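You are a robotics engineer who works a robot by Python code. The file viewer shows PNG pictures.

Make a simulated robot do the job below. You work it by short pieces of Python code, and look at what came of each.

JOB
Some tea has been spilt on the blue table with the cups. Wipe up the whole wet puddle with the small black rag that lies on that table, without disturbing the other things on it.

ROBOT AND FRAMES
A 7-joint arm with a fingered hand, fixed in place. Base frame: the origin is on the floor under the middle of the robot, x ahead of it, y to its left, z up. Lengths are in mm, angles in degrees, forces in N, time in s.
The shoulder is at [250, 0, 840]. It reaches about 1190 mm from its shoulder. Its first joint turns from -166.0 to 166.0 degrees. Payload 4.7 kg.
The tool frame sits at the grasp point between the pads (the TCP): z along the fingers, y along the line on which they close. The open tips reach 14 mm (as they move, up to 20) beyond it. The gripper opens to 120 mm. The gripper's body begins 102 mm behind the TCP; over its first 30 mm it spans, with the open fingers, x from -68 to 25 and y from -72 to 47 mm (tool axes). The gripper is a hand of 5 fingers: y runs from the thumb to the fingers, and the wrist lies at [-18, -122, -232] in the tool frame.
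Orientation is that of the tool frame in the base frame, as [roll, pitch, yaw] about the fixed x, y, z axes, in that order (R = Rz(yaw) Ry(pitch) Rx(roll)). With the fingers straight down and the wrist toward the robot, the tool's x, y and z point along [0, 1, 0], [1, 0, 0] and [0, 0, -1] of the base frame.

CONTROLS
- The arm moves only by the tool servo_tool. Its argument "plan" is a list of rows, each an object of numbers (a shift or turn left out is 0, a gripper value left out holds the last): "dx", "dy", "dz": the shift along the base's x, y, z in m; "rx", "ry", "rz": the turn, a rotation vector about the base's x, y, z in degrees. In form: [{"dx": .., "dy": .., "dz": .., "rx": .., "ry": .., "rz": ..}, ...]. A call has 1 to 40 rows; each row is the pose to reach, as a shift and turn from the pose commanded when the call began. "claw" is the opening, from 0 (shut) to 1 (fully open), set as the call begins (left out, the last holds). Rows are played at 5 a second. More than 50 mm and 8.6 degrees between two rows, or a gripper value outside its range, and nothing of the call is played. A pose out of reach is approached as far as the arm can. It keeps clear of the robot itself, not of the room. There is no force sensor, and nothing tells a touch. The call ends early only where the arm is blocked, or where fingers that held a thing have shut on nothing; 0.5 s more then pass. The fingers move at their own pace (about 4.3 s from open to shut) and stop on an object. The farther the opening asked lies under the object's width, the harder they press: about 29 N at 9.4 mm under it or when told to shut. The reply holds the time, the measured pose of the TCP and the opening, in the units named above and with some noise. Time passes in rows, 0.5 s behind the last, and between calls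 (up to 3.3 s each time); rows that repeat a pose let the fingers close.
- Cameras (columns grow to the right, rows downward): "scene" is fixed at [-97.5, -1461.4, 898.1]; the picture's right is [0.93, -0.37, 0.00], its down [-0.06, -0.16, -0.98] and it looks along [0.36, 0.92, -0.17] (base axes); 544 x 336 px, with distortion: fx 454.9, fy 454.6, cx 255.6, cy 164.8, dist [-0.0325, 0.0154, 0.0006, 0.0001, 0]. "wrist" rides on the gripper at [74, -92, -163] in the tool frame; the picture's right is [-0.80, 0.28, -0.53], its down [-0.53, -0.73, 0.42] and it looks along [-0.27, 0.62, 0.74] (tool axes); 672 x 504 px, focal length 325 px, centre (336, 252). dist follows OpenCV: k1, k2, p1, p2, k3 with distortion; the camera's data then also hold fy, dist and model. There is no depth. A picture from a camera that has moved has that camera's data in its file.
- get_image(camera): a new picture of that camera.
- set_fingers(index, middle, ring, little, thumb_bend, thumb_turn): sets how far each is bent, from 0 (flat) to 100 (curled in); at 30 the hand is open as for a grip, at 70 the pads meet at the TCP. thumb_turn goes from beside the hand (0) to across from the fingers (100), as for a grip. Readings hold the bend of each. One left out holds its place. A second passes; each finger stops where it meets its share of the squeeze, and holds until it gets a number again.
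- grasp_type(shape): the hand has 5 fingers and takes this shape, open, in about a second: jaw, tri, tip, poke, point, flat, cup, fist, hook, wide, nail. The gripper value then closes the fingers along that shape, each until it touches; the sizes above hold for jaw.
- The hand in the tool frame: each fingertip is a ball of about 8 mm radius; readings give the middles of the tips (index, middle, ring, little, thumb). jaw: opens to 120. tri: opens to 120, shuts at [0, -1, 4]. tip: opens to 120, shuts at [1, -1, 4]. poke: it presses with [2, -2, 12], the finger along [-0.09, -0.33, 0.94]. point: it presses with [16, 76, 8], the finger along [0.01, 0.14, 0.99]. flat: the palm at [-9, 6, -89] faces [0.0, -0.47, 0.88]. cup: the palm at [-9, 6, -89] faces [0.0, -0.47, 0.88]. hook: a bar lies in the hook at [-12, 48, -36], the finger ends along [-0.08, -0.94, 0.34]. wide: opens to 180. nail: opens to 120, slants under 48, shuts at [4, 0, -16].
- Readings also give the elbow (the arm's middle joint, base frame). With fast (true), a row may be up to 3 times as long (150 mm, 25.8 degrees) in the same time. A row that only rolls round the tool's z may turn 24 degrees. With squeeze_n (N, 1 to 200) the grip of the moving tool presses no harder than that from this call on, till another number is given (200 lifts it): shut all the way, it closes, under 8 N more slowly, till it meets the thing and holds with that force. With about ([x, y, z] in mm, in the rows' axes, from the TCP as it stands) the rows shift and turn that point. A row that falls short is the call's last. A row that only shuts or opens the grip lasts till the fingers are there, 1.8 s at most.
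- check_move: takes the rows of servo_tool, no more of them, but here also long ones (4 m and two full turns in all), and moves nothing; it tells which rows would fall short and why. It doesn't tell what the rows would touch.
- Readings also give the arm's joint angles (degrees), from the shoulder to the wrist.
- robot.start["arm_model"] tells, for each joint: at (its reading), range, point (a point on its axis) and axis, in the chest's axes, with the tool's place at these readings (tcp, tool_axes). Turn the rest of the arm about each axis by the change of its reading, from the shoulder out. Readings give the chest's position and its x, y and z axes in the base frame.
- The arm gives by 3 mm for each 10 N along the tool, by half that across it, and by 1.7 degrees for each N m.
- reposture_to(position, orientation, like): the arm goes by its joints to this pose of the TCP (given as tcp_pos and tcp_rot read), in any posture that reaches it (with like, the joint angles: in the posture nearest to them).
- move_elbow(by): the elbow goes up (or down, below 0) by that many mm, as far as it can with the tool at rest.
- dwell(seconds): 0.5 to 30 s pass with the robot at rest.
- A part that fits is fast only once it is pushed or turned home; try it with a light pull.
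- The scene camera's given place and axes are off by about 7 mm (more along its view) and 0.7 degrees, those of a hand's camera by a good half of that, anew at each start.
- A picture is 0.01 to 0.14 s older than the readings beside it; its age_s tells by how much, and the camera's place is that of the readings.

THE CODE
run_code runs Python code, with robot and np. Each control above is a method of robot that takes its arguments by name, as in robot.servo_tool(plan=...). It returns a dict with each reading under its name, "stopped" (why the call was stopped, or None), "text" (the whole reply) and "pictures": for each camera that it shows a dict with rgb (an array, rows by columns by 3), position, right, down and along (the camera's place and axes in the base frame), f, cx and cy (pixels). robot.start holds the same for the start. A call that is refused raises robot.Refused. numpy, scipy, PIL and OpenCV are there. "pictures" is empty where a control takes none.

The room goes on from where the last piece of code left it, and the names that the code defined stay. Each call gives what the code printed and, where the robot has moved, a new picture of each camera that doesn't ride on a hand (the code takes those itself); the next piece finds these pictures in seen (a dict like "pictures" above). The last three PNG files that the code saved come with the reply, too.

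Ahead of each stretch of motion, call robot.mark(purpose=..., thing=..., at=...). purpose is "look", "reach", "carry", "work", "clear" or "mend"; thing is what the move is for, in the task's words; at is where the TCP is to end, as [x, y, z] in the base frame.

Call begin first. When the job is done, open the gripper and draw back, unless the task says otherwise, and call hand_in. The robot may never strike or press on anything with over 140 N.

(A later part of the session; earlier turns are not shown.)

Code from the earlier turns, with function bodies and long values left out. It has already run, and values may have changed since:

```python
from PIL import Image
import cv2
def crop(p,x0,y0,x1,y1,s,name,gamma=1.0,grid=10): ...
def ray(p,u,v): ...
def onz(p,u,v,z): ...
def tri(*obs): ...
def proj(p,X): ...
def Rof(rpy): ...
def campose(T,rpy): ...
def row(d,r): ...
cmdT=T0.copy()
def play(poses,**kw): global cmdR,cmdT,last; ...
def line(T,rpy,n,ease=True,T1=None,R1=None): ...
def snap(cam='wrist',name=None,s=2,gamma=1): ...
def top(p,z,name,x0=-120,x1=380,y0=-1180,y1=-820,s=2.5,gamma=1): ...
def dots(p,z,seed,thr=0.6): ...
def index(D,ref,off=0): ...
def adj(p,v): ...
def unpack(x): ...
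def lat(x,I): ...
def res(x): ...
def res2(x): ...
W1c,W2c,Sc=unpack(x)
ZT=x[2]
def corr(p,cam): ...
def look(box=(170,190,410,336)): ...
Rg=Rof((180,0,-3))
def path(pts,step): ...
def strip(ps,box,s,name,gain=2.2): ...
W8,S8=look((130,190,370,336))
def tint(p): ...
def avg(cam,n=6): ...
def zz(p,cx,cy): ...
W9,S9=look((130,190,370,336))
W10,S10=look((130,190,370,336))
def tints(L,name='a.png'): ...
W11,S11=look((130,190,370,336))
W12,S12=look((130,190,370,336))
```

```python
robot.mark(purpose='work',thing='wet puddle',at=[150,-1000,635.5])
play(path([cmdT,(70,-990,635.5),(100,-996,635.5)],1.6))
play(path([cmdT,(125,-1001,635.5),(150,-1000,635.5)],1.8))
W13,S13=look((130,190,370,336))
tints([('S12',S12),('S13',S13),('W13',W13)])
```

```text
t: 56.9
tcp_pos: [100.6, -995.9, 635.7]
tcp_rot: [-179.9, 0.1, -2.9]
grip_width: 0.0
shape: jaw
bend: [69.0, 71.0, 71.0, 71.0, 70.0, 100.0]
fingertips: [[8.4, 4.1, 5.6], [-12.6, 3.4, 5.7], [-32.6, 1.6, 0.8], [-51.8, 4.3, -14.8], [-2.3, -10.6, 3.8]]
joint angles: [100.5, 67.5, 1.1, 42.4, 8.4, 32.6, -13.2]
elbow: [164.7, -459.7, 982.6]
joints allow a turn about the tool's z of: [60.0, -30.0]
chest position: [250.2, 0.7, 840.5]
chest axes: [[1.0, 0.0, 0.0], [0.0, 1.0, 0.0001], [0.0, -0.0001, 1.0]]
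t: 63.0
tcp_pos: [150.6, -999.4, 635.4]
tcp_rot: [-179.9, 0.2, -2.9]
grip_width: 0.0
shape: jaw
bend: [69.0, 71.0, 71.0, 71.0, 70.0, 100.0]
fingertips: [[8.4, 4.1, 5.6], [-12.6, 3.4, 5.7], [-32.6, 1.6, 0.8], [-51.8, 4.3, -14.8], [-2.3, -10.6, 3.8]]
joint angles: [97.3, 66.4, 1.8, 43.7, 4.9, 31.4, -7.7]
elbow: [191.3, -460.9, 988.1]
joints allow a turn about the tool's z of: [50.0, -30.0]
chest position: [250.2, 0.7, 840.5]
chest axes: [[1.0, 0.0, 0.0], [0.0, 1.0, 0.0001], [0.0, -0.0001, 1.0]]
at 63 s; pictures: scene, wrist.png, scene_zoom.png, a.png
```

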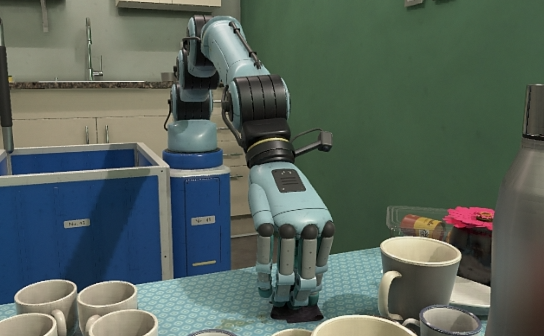

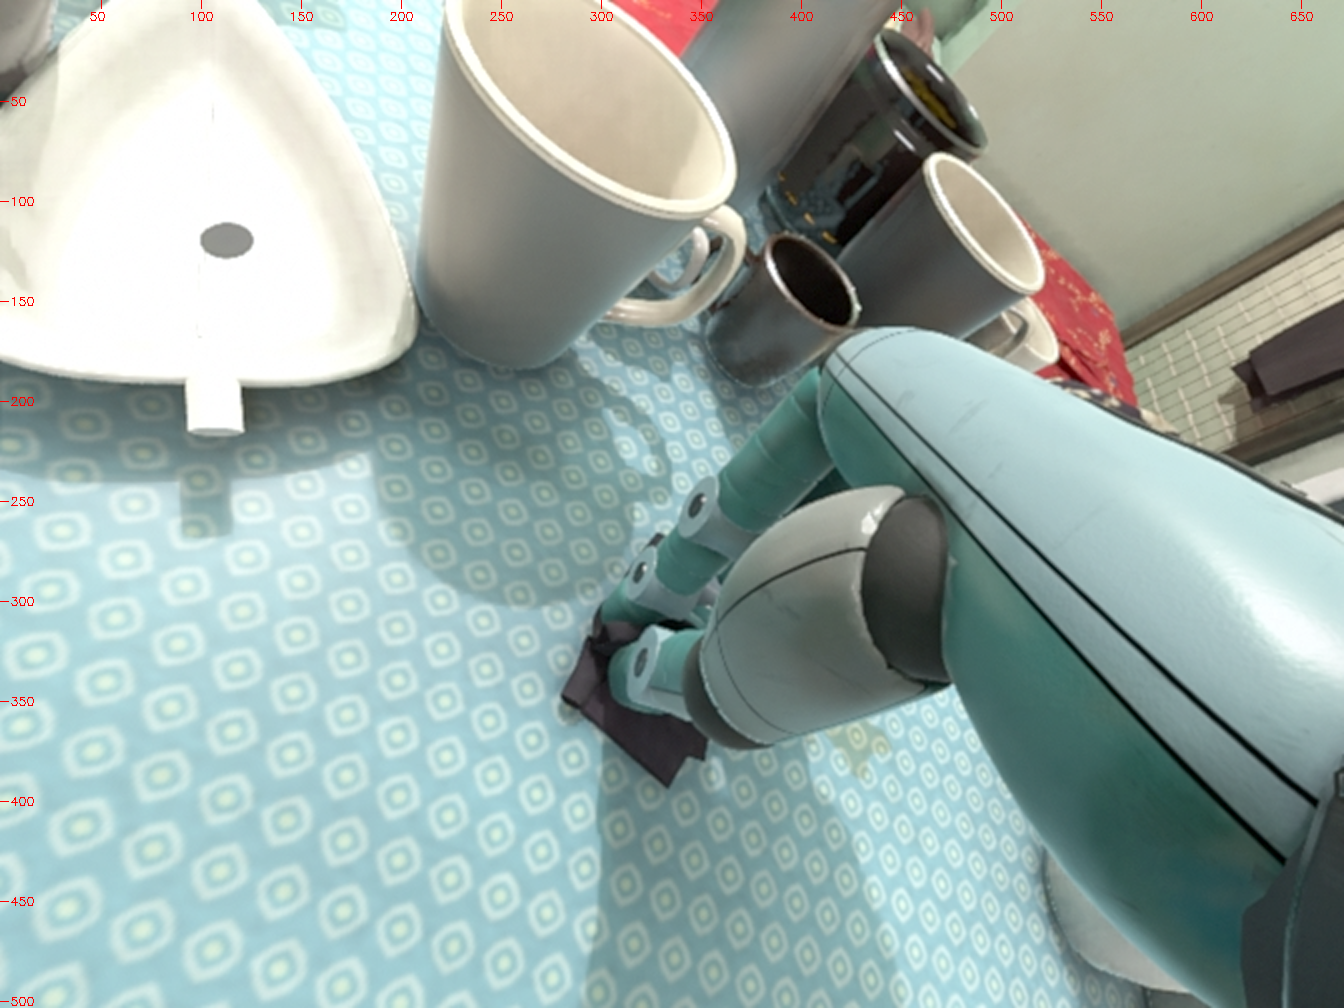

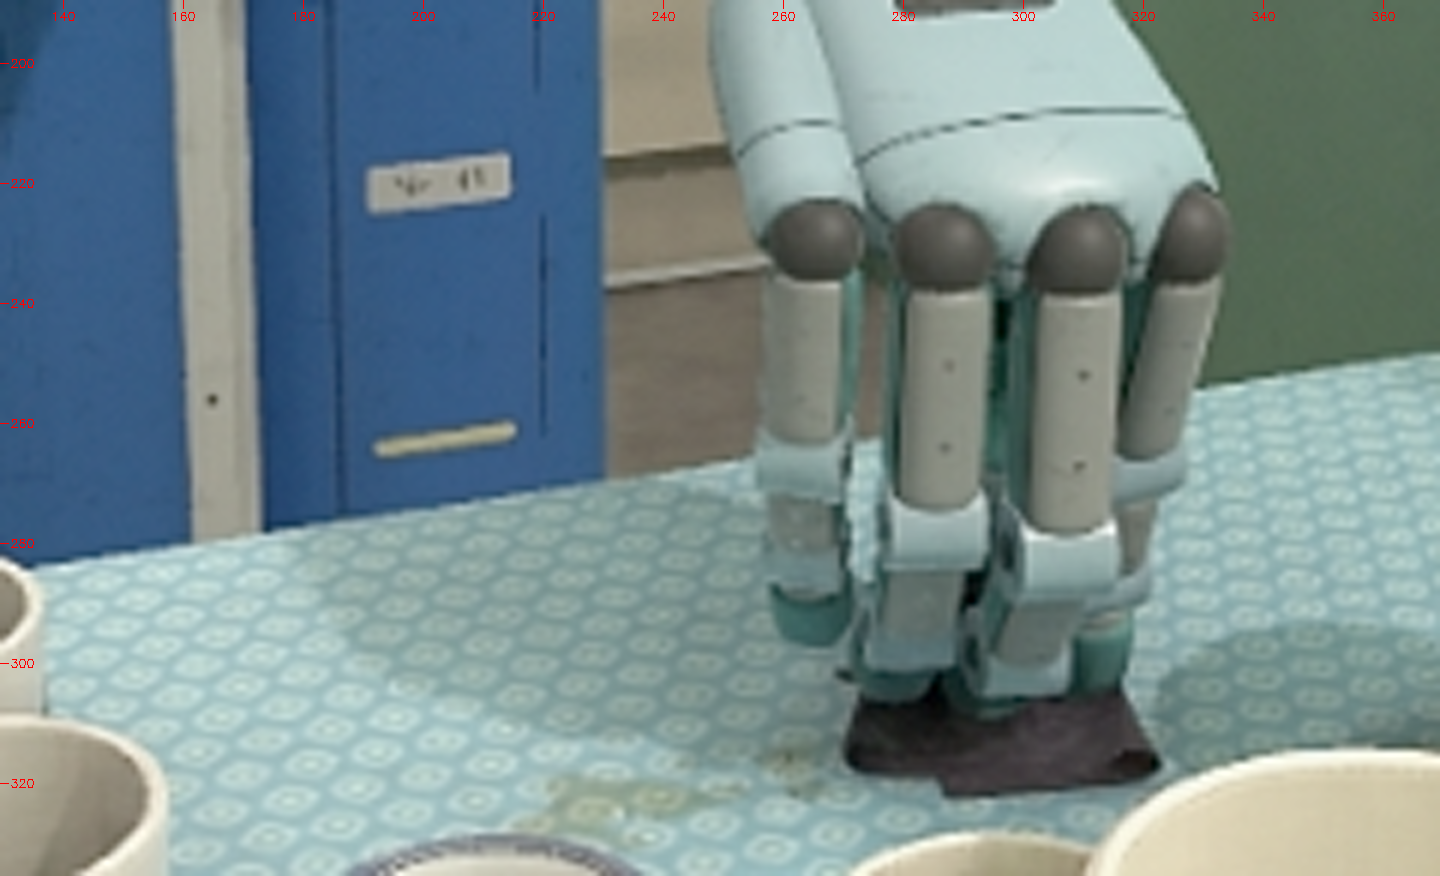

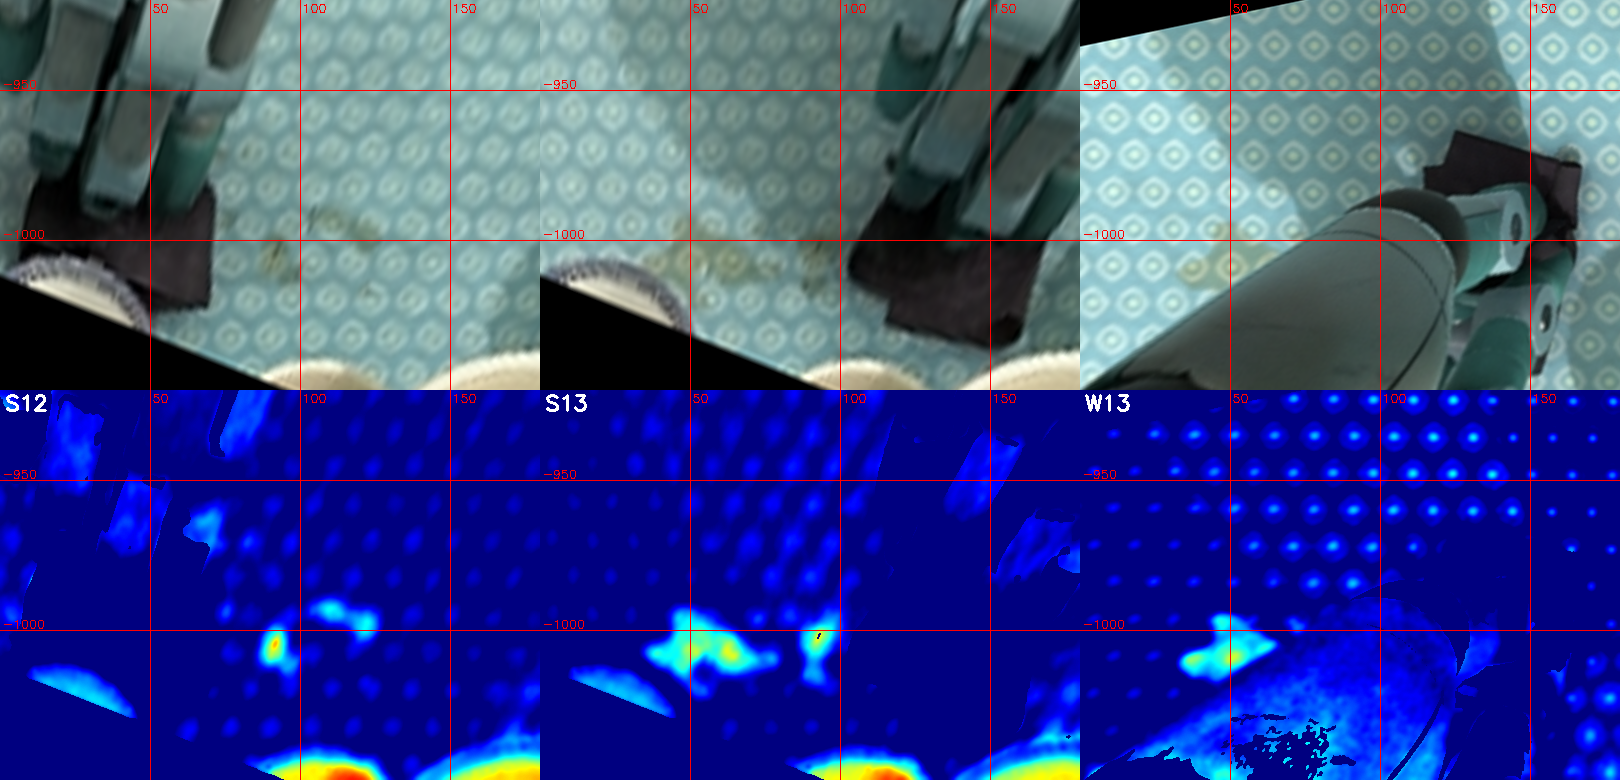

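```python
print('pip',tri((W13,349,253),(S13,320,268)))
print('white cup rim far edge', tri((W12,384,115),(Sc,292,340)))
for h in (40,45,50,55,60): print(h,'blue rim L',onz(Sc,212,329,620+h),'cup2 right',onz(Sc,158,322,620+h),'cup1 right',onz(Sc,137,290,620+h),'blue rim R',onz(Sc,450,321,620+h),proj(W12,onz(Sc,420,318,620+h)), 'white', onz(Sc,292,329,620+h),proj(W12,onz(Sc,292,329,620+h)))
crop(W12,150,0,470,200,4,'a.png',1,20)
crop(Sc,0,260,330,336,4,'b.png',1,20)
print(robot.check_move(plan=[row(np.array(T)-cmdT,(0,0,0)) for T in [(105,-1023,635.5),(48,-1022,635.5)]])['text'])
```

```text
pip (array([  164.41, -1017.54,   675.05]), [1.8, 1.8])
white cup rim far edge (array([   62.11, -1149.25,   678.45]), [1.7, 1.7])
40 blue rim L [   11.13 -1076.13   660.  ] cup2 right [  -34.88 -1043.83   660.  ] cup1 right [ -44.78 -963.3   660.  ] blue rim R [  234.3  -1151.01   660.  ] [[194.49  11.43]] white [   82.44 -1104.76   660.  ] [[339.32 148.94]]
45 blue rim L [    8.76 -1084.51   665.  ] cup2 right [  -36.25 -1052.91   665.  ] cup1 right [ -45.94 -974.12  665.  ] blue rim R [  227.11 -1157.77   665.  ] [[210.49   8.06]] white [   78.54 -1112.53   665.  ] [[349.57 141.67]]
50 blue rim L [    6.4 -1092.9   670. ] cup2 right [  -37.63 -1061.99   670.  ] cup1 right [ -47.1  -984.94  670.  ] blue rim R [  219.93 -1164.54   670.  ] [[226.11   4.77]] white [   74.63 -1120.29   670.  ] [[359.63 134.53]]
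55 blue rim L [    4.03 -1101.28   675.  ] cup2 right [  -39.   -1071.07   675.  ] cup1 right [ -48.26 -995.76  675.  ] blue rim R [  212.74 -1171.3    675.  ] [[241.37   1.56]] white [   70.73 -1128.06   675.  ] [[369.51 127.51]]
60 blue rim L [    1.67 -1109.66   680.  ] cup2 right [  -40.37 -1080.15   680.  ] cup1 right [  -49.41 -1006.58   680.  ] blue rim R [  205.56 -1178.07   680.  ] [[256.28  -1.58]] white [   66.82 -1135.82   680.  ] [[379.22 120.62]]
every row is in reach
fingertips at the last pose, as now bent (base frame): [[56.0, -1026.0, 630.0], [35.0, -1025.0, 630.0], [15.0, -1021.0, 634.0], [-3.0, -1023.0, 649.0], [47.0, -1011.0, 631.0]]
at 63 s; pictures: scene, a.png, b.png
```

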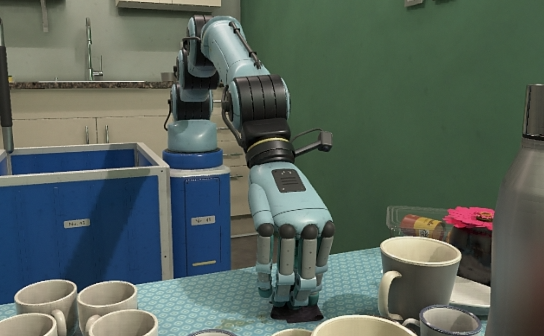

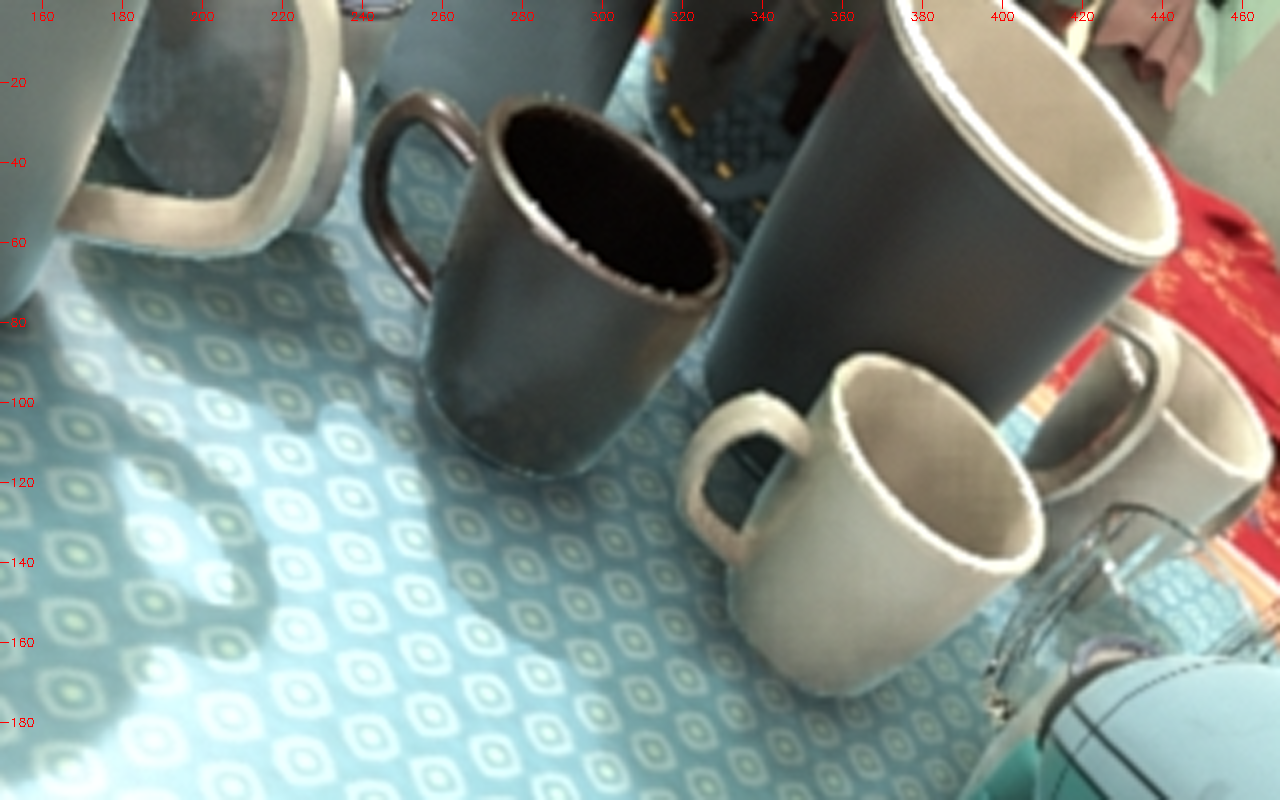

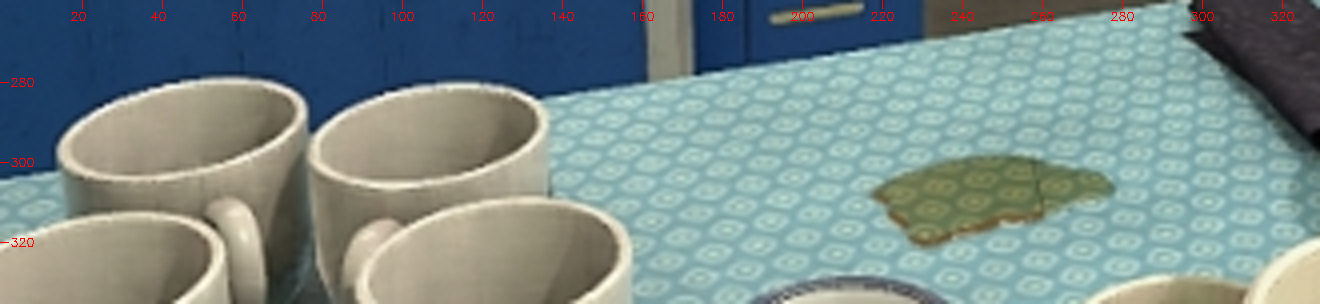

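```python
robot.mark(purpose='work',thing='wet puddle',at=[48,-1022,635.5])
play(path([cmdT,(135,-1012,635.5),(118,-1021,635.5)],5)+path([(118,-1021,635.5),(100,-1023,635.5),(48,-1022,635.5)],2.25))
W14,S14=look((130,190,370,336))
tints([('S13',S13),('S14',S14),('W14',W14)])
```

```text
t: 71.6
tcp_pos: [49.3, -1022.2, 635.6]
tcp_rot: [-179.9, 0.1, -2.9]
grip_width: 0.0
shape: jaw
bend: [69.0, 71.0, 71.0, 71.0, 70.0, 100.0]
fingertips: [[8.4, 4.1, 5.6], [-12.6, 3.4, 5.7], [-32.6, 1.6, 0.8], [-51.8, 4.3, -14.8], [-2.3, -10.6, 3.8]]
joint angles: [103.3, 83.1, -6.9, 21.7, 8.7, 45.8, -14.5]
elbow: [136.4, -476.3, 887.2]
joints allow a turn about the tool's z of: [30.0, 0.0]
chest position: [250.3, 0.7, 840.5]
chest axes: [[1.0, 0.0001, -0.0001], [-0.0001, 1.0, 0.0001], [0.0001, -0.0001, 1.0]]
at 72 s; pictures: scene, wrist.png, scene_zoom.png, a.png
```

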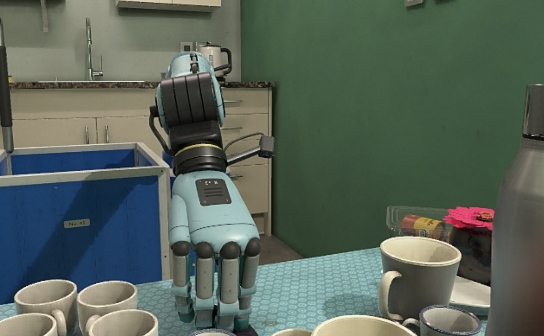

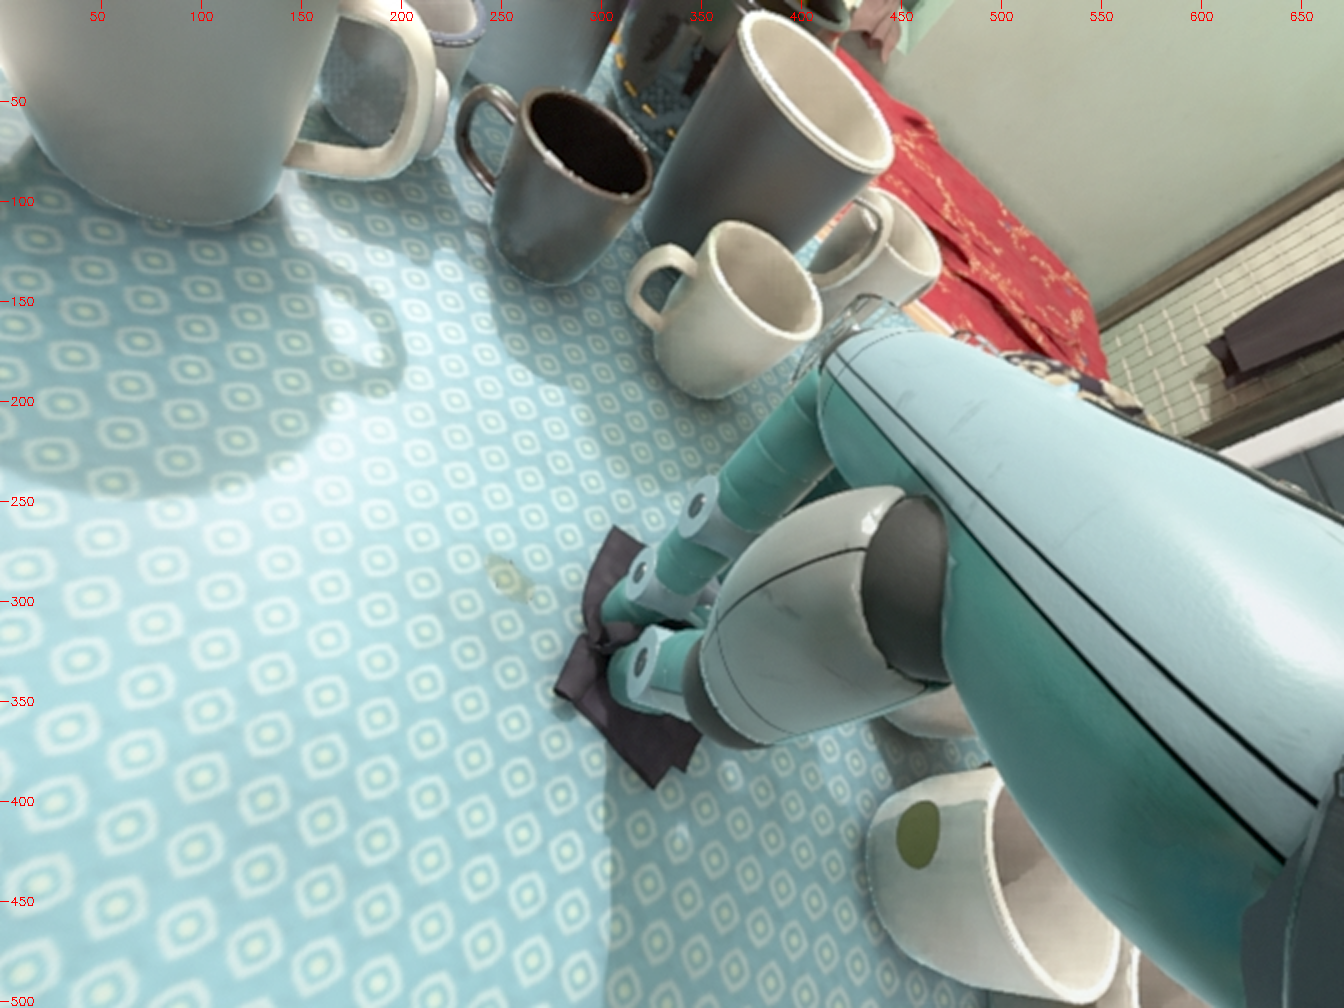

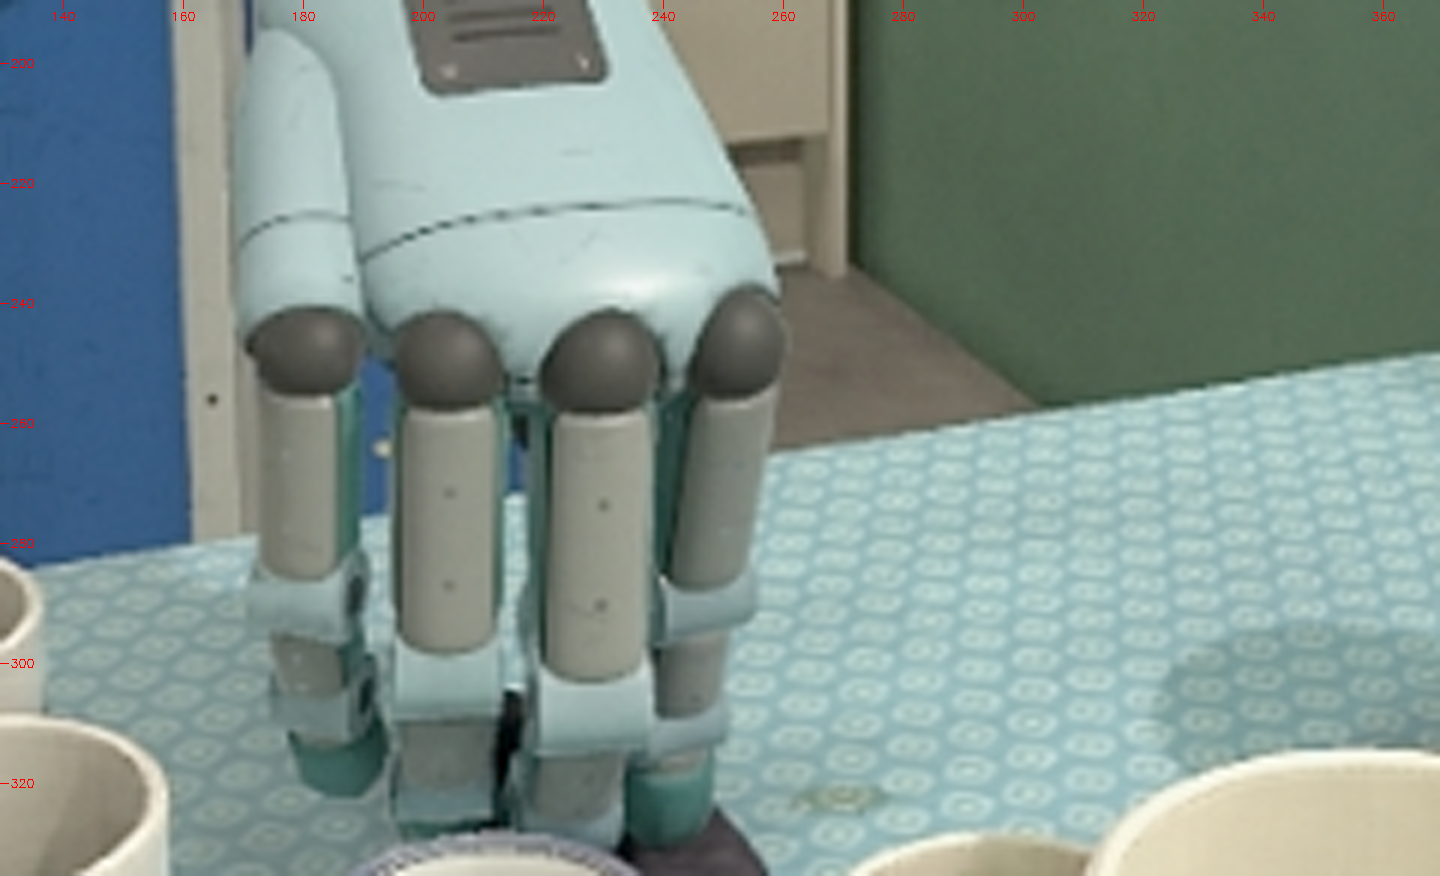

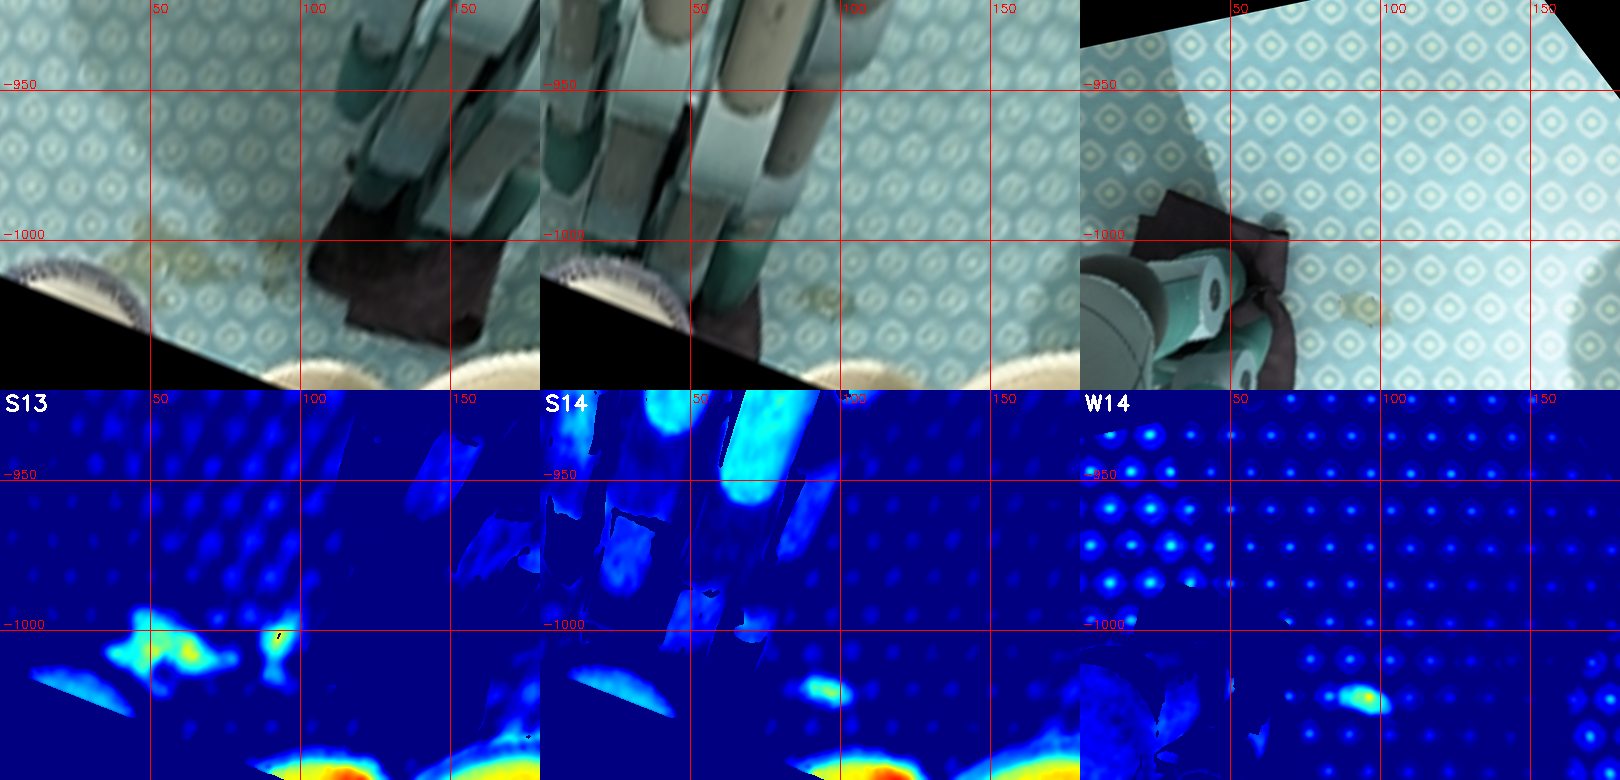

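```python
robot.mark(purpose='work',thing='wet puddle',at=[48,-1022,635.5])
robot.dwell(seconds=6)
robot.mark(purpose='work',thing='wet puddle',at=[92,-999,635.5])
P=[(50,-1021,640),(58,-1016,645),(70,-1009,647),(82,-1003,645),(90,-1000,640),(92,-999,635.5)]
play([(np.array(p,float),Rg) for p in P])
W15,S15=look((130,190,370,336))
tints([('S14',S14),('S15',S15),('W15',W15)])
```

```text
t: 79.2
tcp_pos: [91.0, -998.4, 636.7]
tcp_rot: [179.9, 0.2, -3.0]
grip_width: 0.0
shape: jaw
bend: [69.0, 71.0, 71.0, 71.0, 70.0, 100.0]
fingertips: [[8.4, 4.1, 5.6], [-12.6, 3.4, 5.7], [-32.6, 1.6, 0.8], [-51.8, 4.3, -14.8], [-2.3, -10.6, 3.8]]
joint angles: [101.0, 72.4, -7.8, 45.8, 8.8, 33.0, -13.9]
elbow: [158.9, -462.7, 978.3]
joints allow a turn about the tool's z of: [50.0, -30.0]
chest position: [250.2, 0.6, 840.5]
chest axes: [[1.0, -0.0001, 0.0], [0.0001, 1.0, 0.0001], [0.0, -0.0001, 1.0]]
at 79 s; pictures: scene, wrist.png, scene_zoom.png, a.png
```

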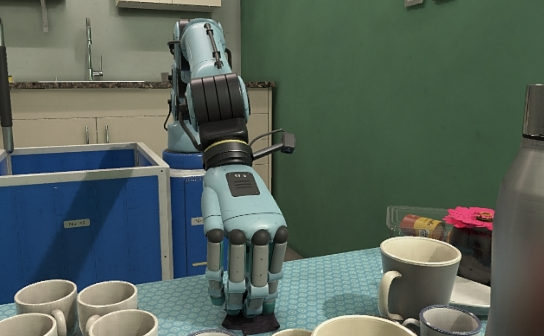

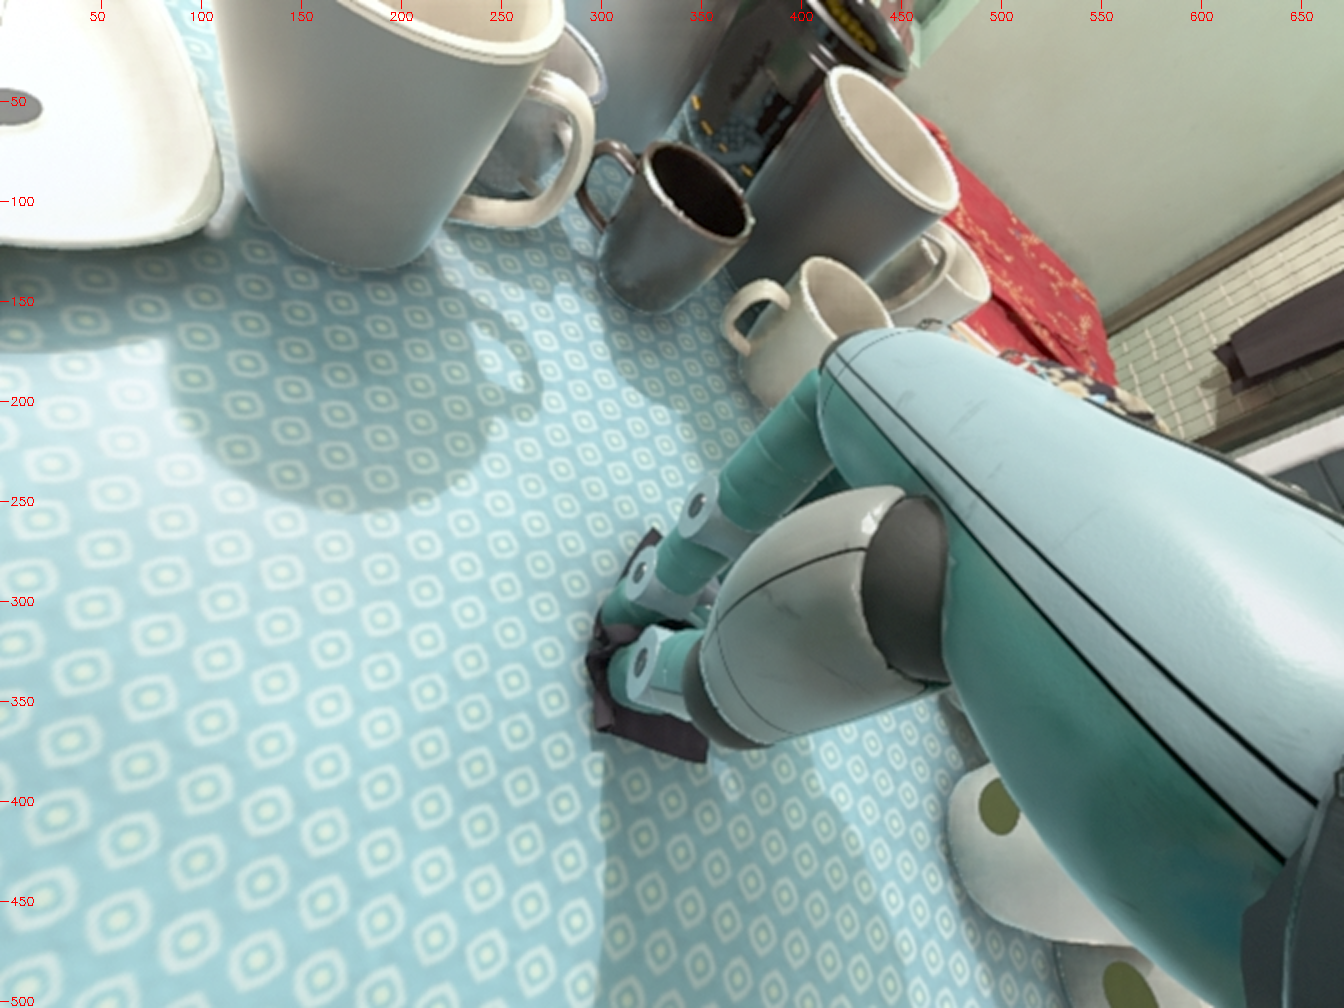

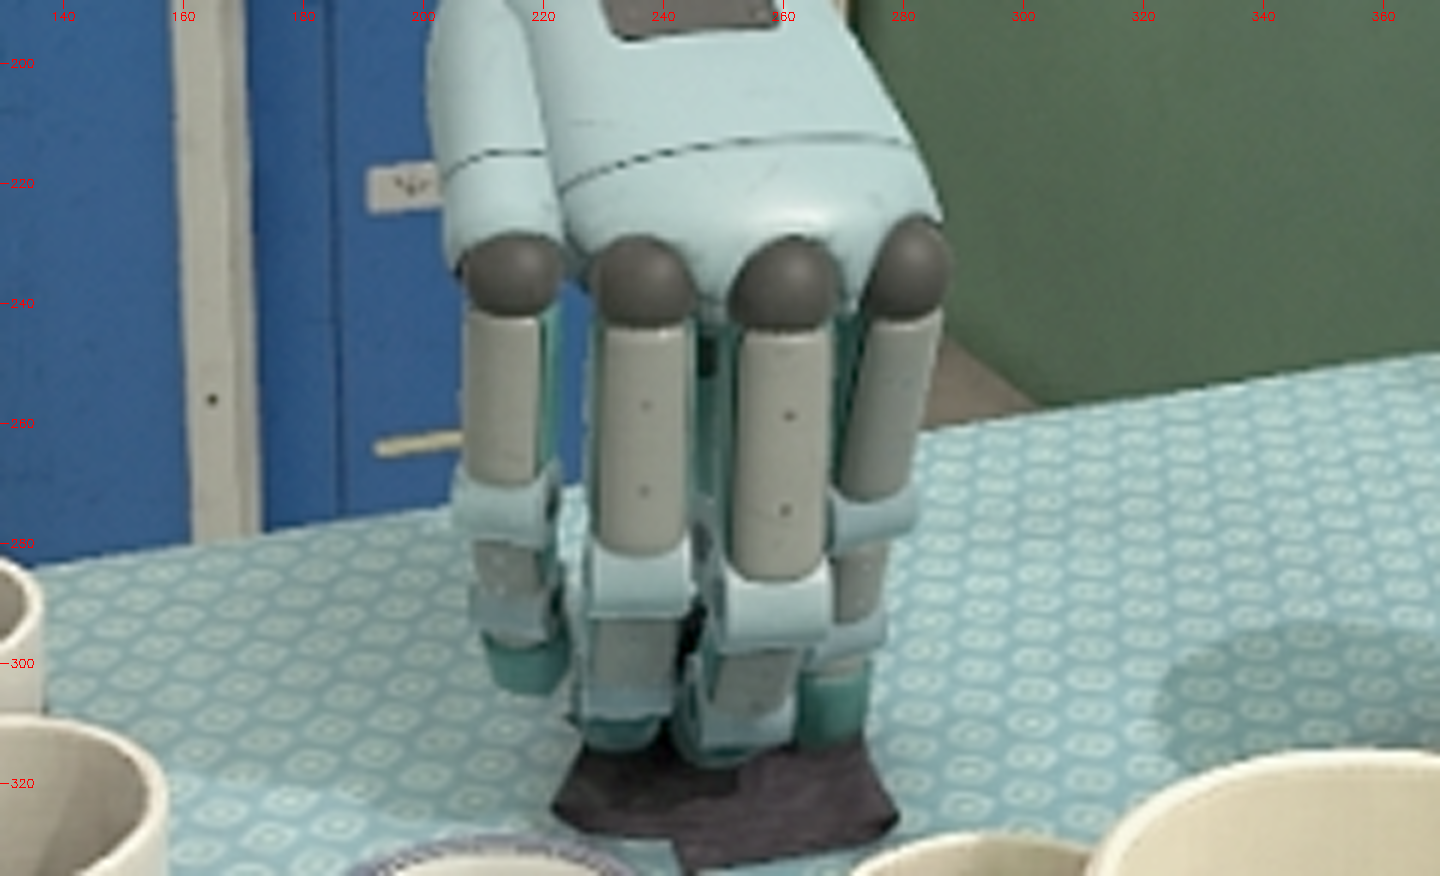

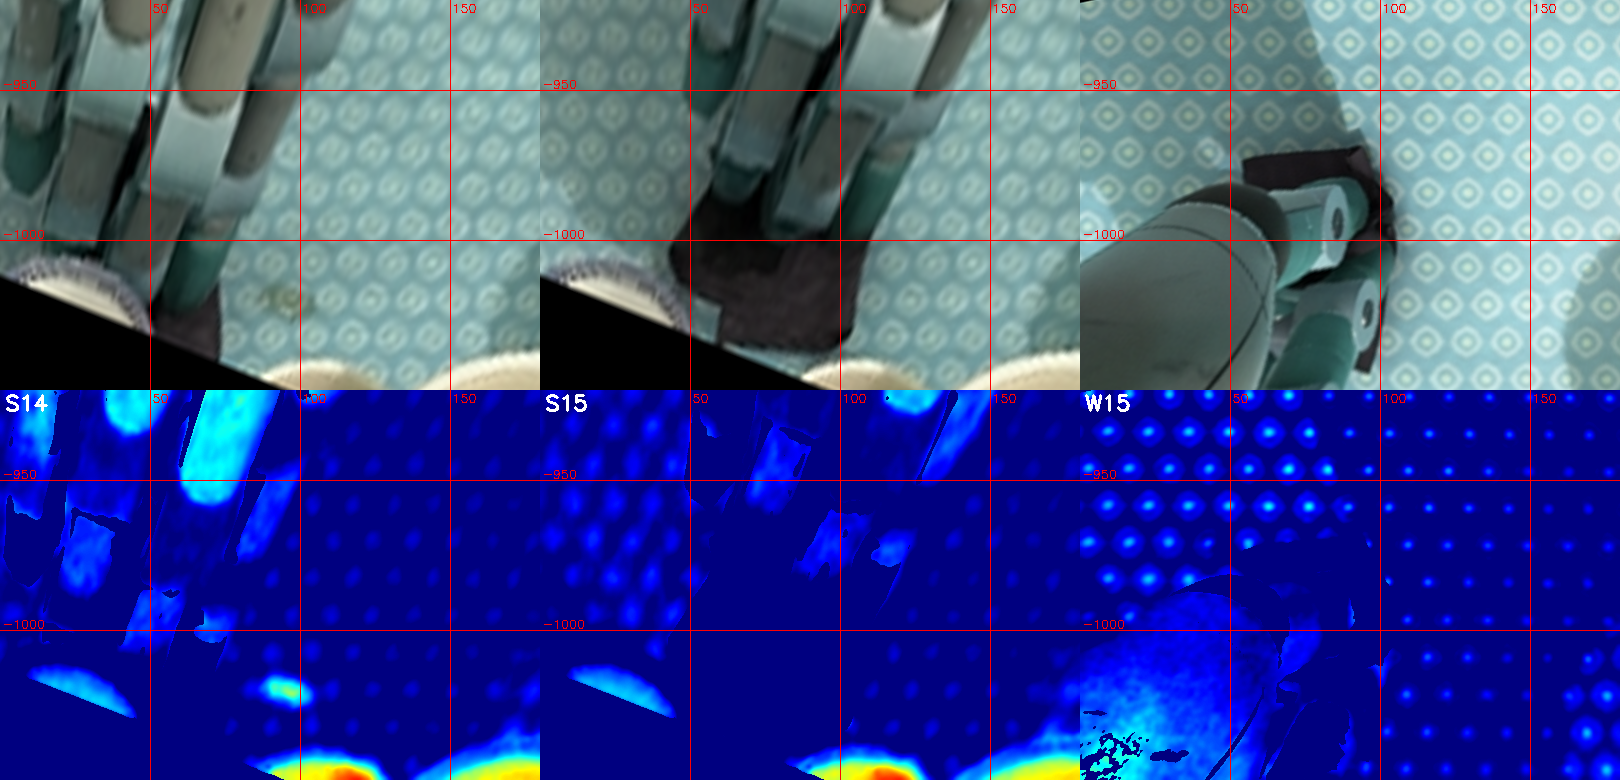

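```python
ims=[]
reg=np.array([[10,-1000,620],[70,-1000,620],[70,-1060,620],[10,-1060,620]],float)
for T in [(95,-960,690),(100,-940,680),(110,-930,670),(100,-940,720)]:
    p=campose(T,(180,0,-3));a=W15['rgb'].copy()
    cv2.polylines(a,[proj(p,reg).astype(np.int32)],True,(255,0,0),2);ims.append(a)
Image.fromarray(np.vstack([np.hstack(ims[:2]),np.hstack(ims[2:])])).save('a.png')
```

```text
at 79 s; pictures: a.png
```

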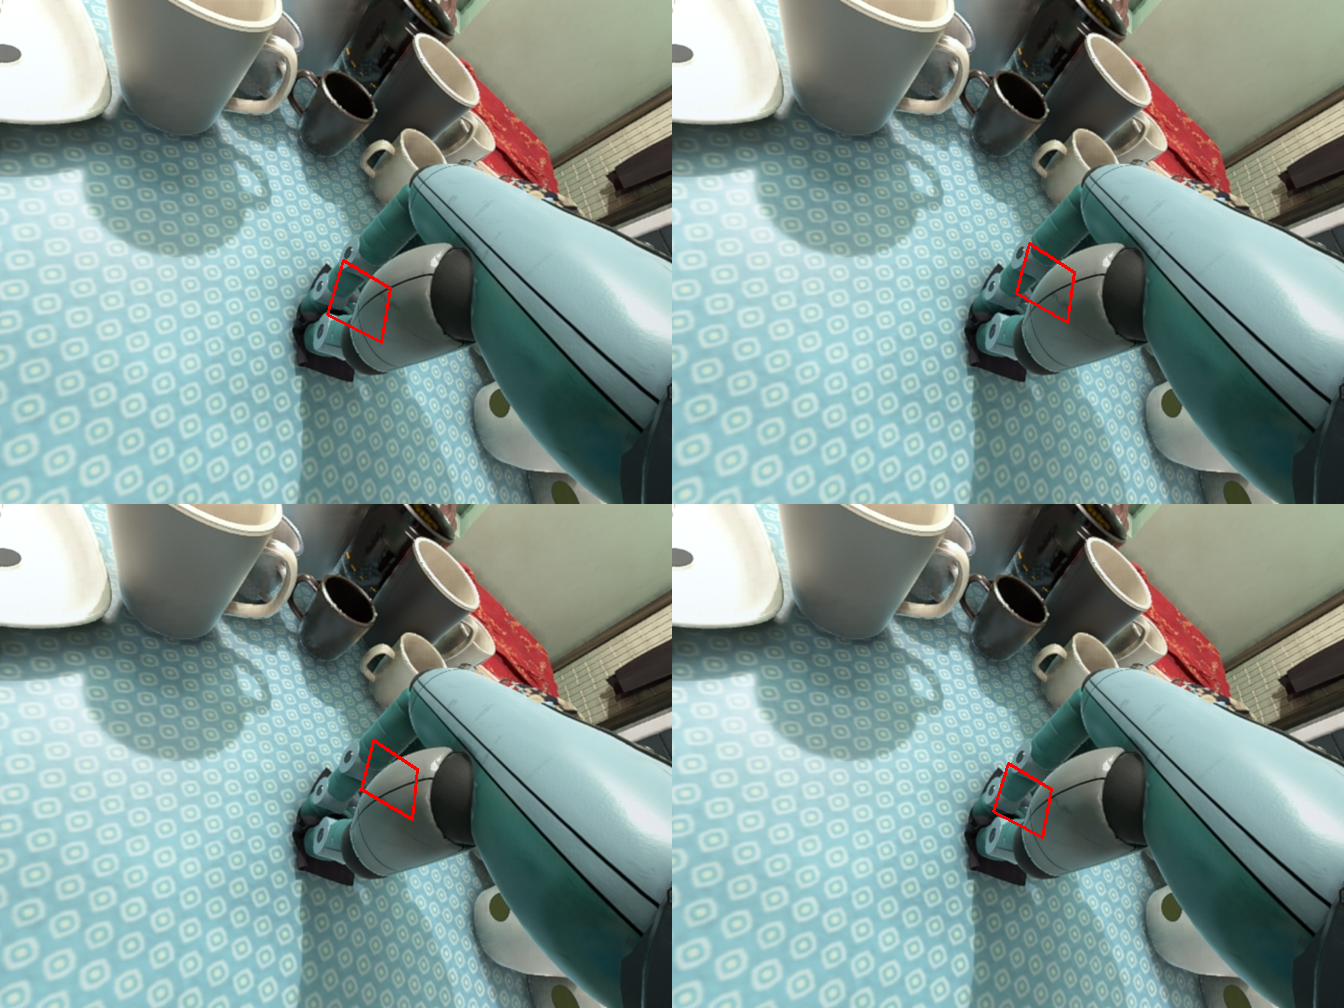

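```python
mask=np.zeros((504,672),np.uint8)
poly=np.array([(840,325),(930,325),(1100,390),(1344,490),(1344,1008),(1240,1008),(1100,930),(990,790),(945,690),(770,755),(710,790),(600,790),(560,690),(590,600),(630,540),(700,470),(815,370)])//2
cv2.fillPoly(mask,[poly.astype(np.int32)],1)
G=np.array([(x,y,620) for x in range(10,90,5) for y in range(-1060,-1004,5) if y<-1005-(max(x-35,0))*0.8],float)
out=[]
A=np.array([92,-999,636]);B=np.array([227,-940,636])
for x in range(50,231,10):
  for y in range(-1010,-899,10):
    for z in range(660,761,10):
      for yaw in (-30,-20,-10,-3,10,20):
        uv=proj(campose((x,y,z),(180,0,yaw)),G).round().astype(int)
        ok=(uv[:,0]>=0)&(uv[:,0]<672)&(uv[:,1]>=0)&(uv[:,1]<504)
        vis=(mask[uv[ok,1],uv[ok,0]]==0).sum()/len(G)
        T=np.array([x,y,z]);L=np.linalg.norm(T-A)+np.linalg.norm(T-B)+abs(yaw+3)*1.5
        if vis>0.93: out.append((round(L),x,y,z,yaw,round(vis,2)))
print(sorted(out)[:25])
```

```text
[(187, 190, -990, 660, 10, np.float64(0.95)), (191, 180, -1000, 660, 10, np.float64(0.93)), (191, 180, -970, 660, 20, np.float64(0.96)), (191, 190, -960, 660, 20, np.float64(0.97)), (191, 210, -980, 660, 10, np.float64(0.93)), (192, 170, -980, 660, 20, np.float64(0.93)), (192, 200, -990, 660, 10, np.float64(0.99)), (193, 190, -970, 660, 20, np.float64(0.99)), (193, 200, -980, 670, 10, np.float64(0.95)), (193, 200, -960, 660, 20, np.float64(1.0)), (193, 200, -950, 660, 20, np.float64(0.93)), (194, 180, -980, 660, 20, np.float64(0.99)), (194, 210, -970, 670, 10, np.float64(0.93)), (195, 170, -1010, 660, 10, np.float64(0.93)), (195, 190, -1000, 660, 10, np.float64(0.98)), (195, 190, -990, 670, 10, np.float64(0.93)), (196, 170, -990, 660, 20, np.float64(0.96)), (196, 200, -970, 660, 20, np.float64(1.0)), (197, 180, -1000, 670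, 10, np.float64(0.93)), (197, 190, -980, 660, 20, np.float64(1.0)), (197, 210, -960, 660, 20, np.float64(1.0)), (198, 210, -990, 660, 10, np.float64(1.0)), (199, 180, -1010, 660, 10, np.float64(0.98)), (199, 180, -990, 660, 20, np.float64(1.0)), (199, 180, -970, 670, 20, np.float64(0.95))]
at 79 s; pictures: none, as the robot has not moved
```

```python
robot.mark(purpose='work',thing='wet puddle',at=[92,-999,635.5])
robot.dwell(seconds=5)
robot.mark(purpose='carry',thing='small black rag',at=[192,-963,662])
P=[((93,-999,643),-3),((99,-997,653),-2),((113,-992,661),1),((134,-985,665),6),((157,-977,666),11),((178,-969,665),16),((192,-963,662),18)]
play([(np.array(p,float),Rof((180,0,y))) for p,y in P])
W16,S16=look((130,190,370,336))
W16=avg('wrist');S16=avg('scene')
top(W16,ZT,'a.png',x0=-100,x1=220,y0=-1120,y1=-880,s=4)
```

```text
t: 86.1
tcp_pos: [192.3, -964.5, 659.8]
tcp_rot: [-180.0, 0.2, 17.9]
grip_width: 0.0
shape: jaw
bend: [69.0, 71.0, 71.0, 71.0, 70.0, 100.0]
fingertips: [[8.4, 4.1, 5.6], [-12.6, 3.4, 5.7], [-32.6, 1.6, 0.8], [-51.8, 4.3, -14.8], [-2.3, -10.6, 3.8]]
joint angles: [97.5, 63.6, -4.4, 55.9, 27.4, 33.7, -44.2]
elbow: [191.5, -446.5, 1035.4]
joints allow a turn about the tool's z of: [20.0, -30.0]
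chest position: [250.2, 0.5, 840.5]
chest axes: [[1.0, -0.0001, -0.0001], [0.0001, 1.0, 0.0003], [0.0001, -0.0003, 1.0]]
at 86 s; pictures: scene, wrist.png, scene_zoom.png, a.png
```

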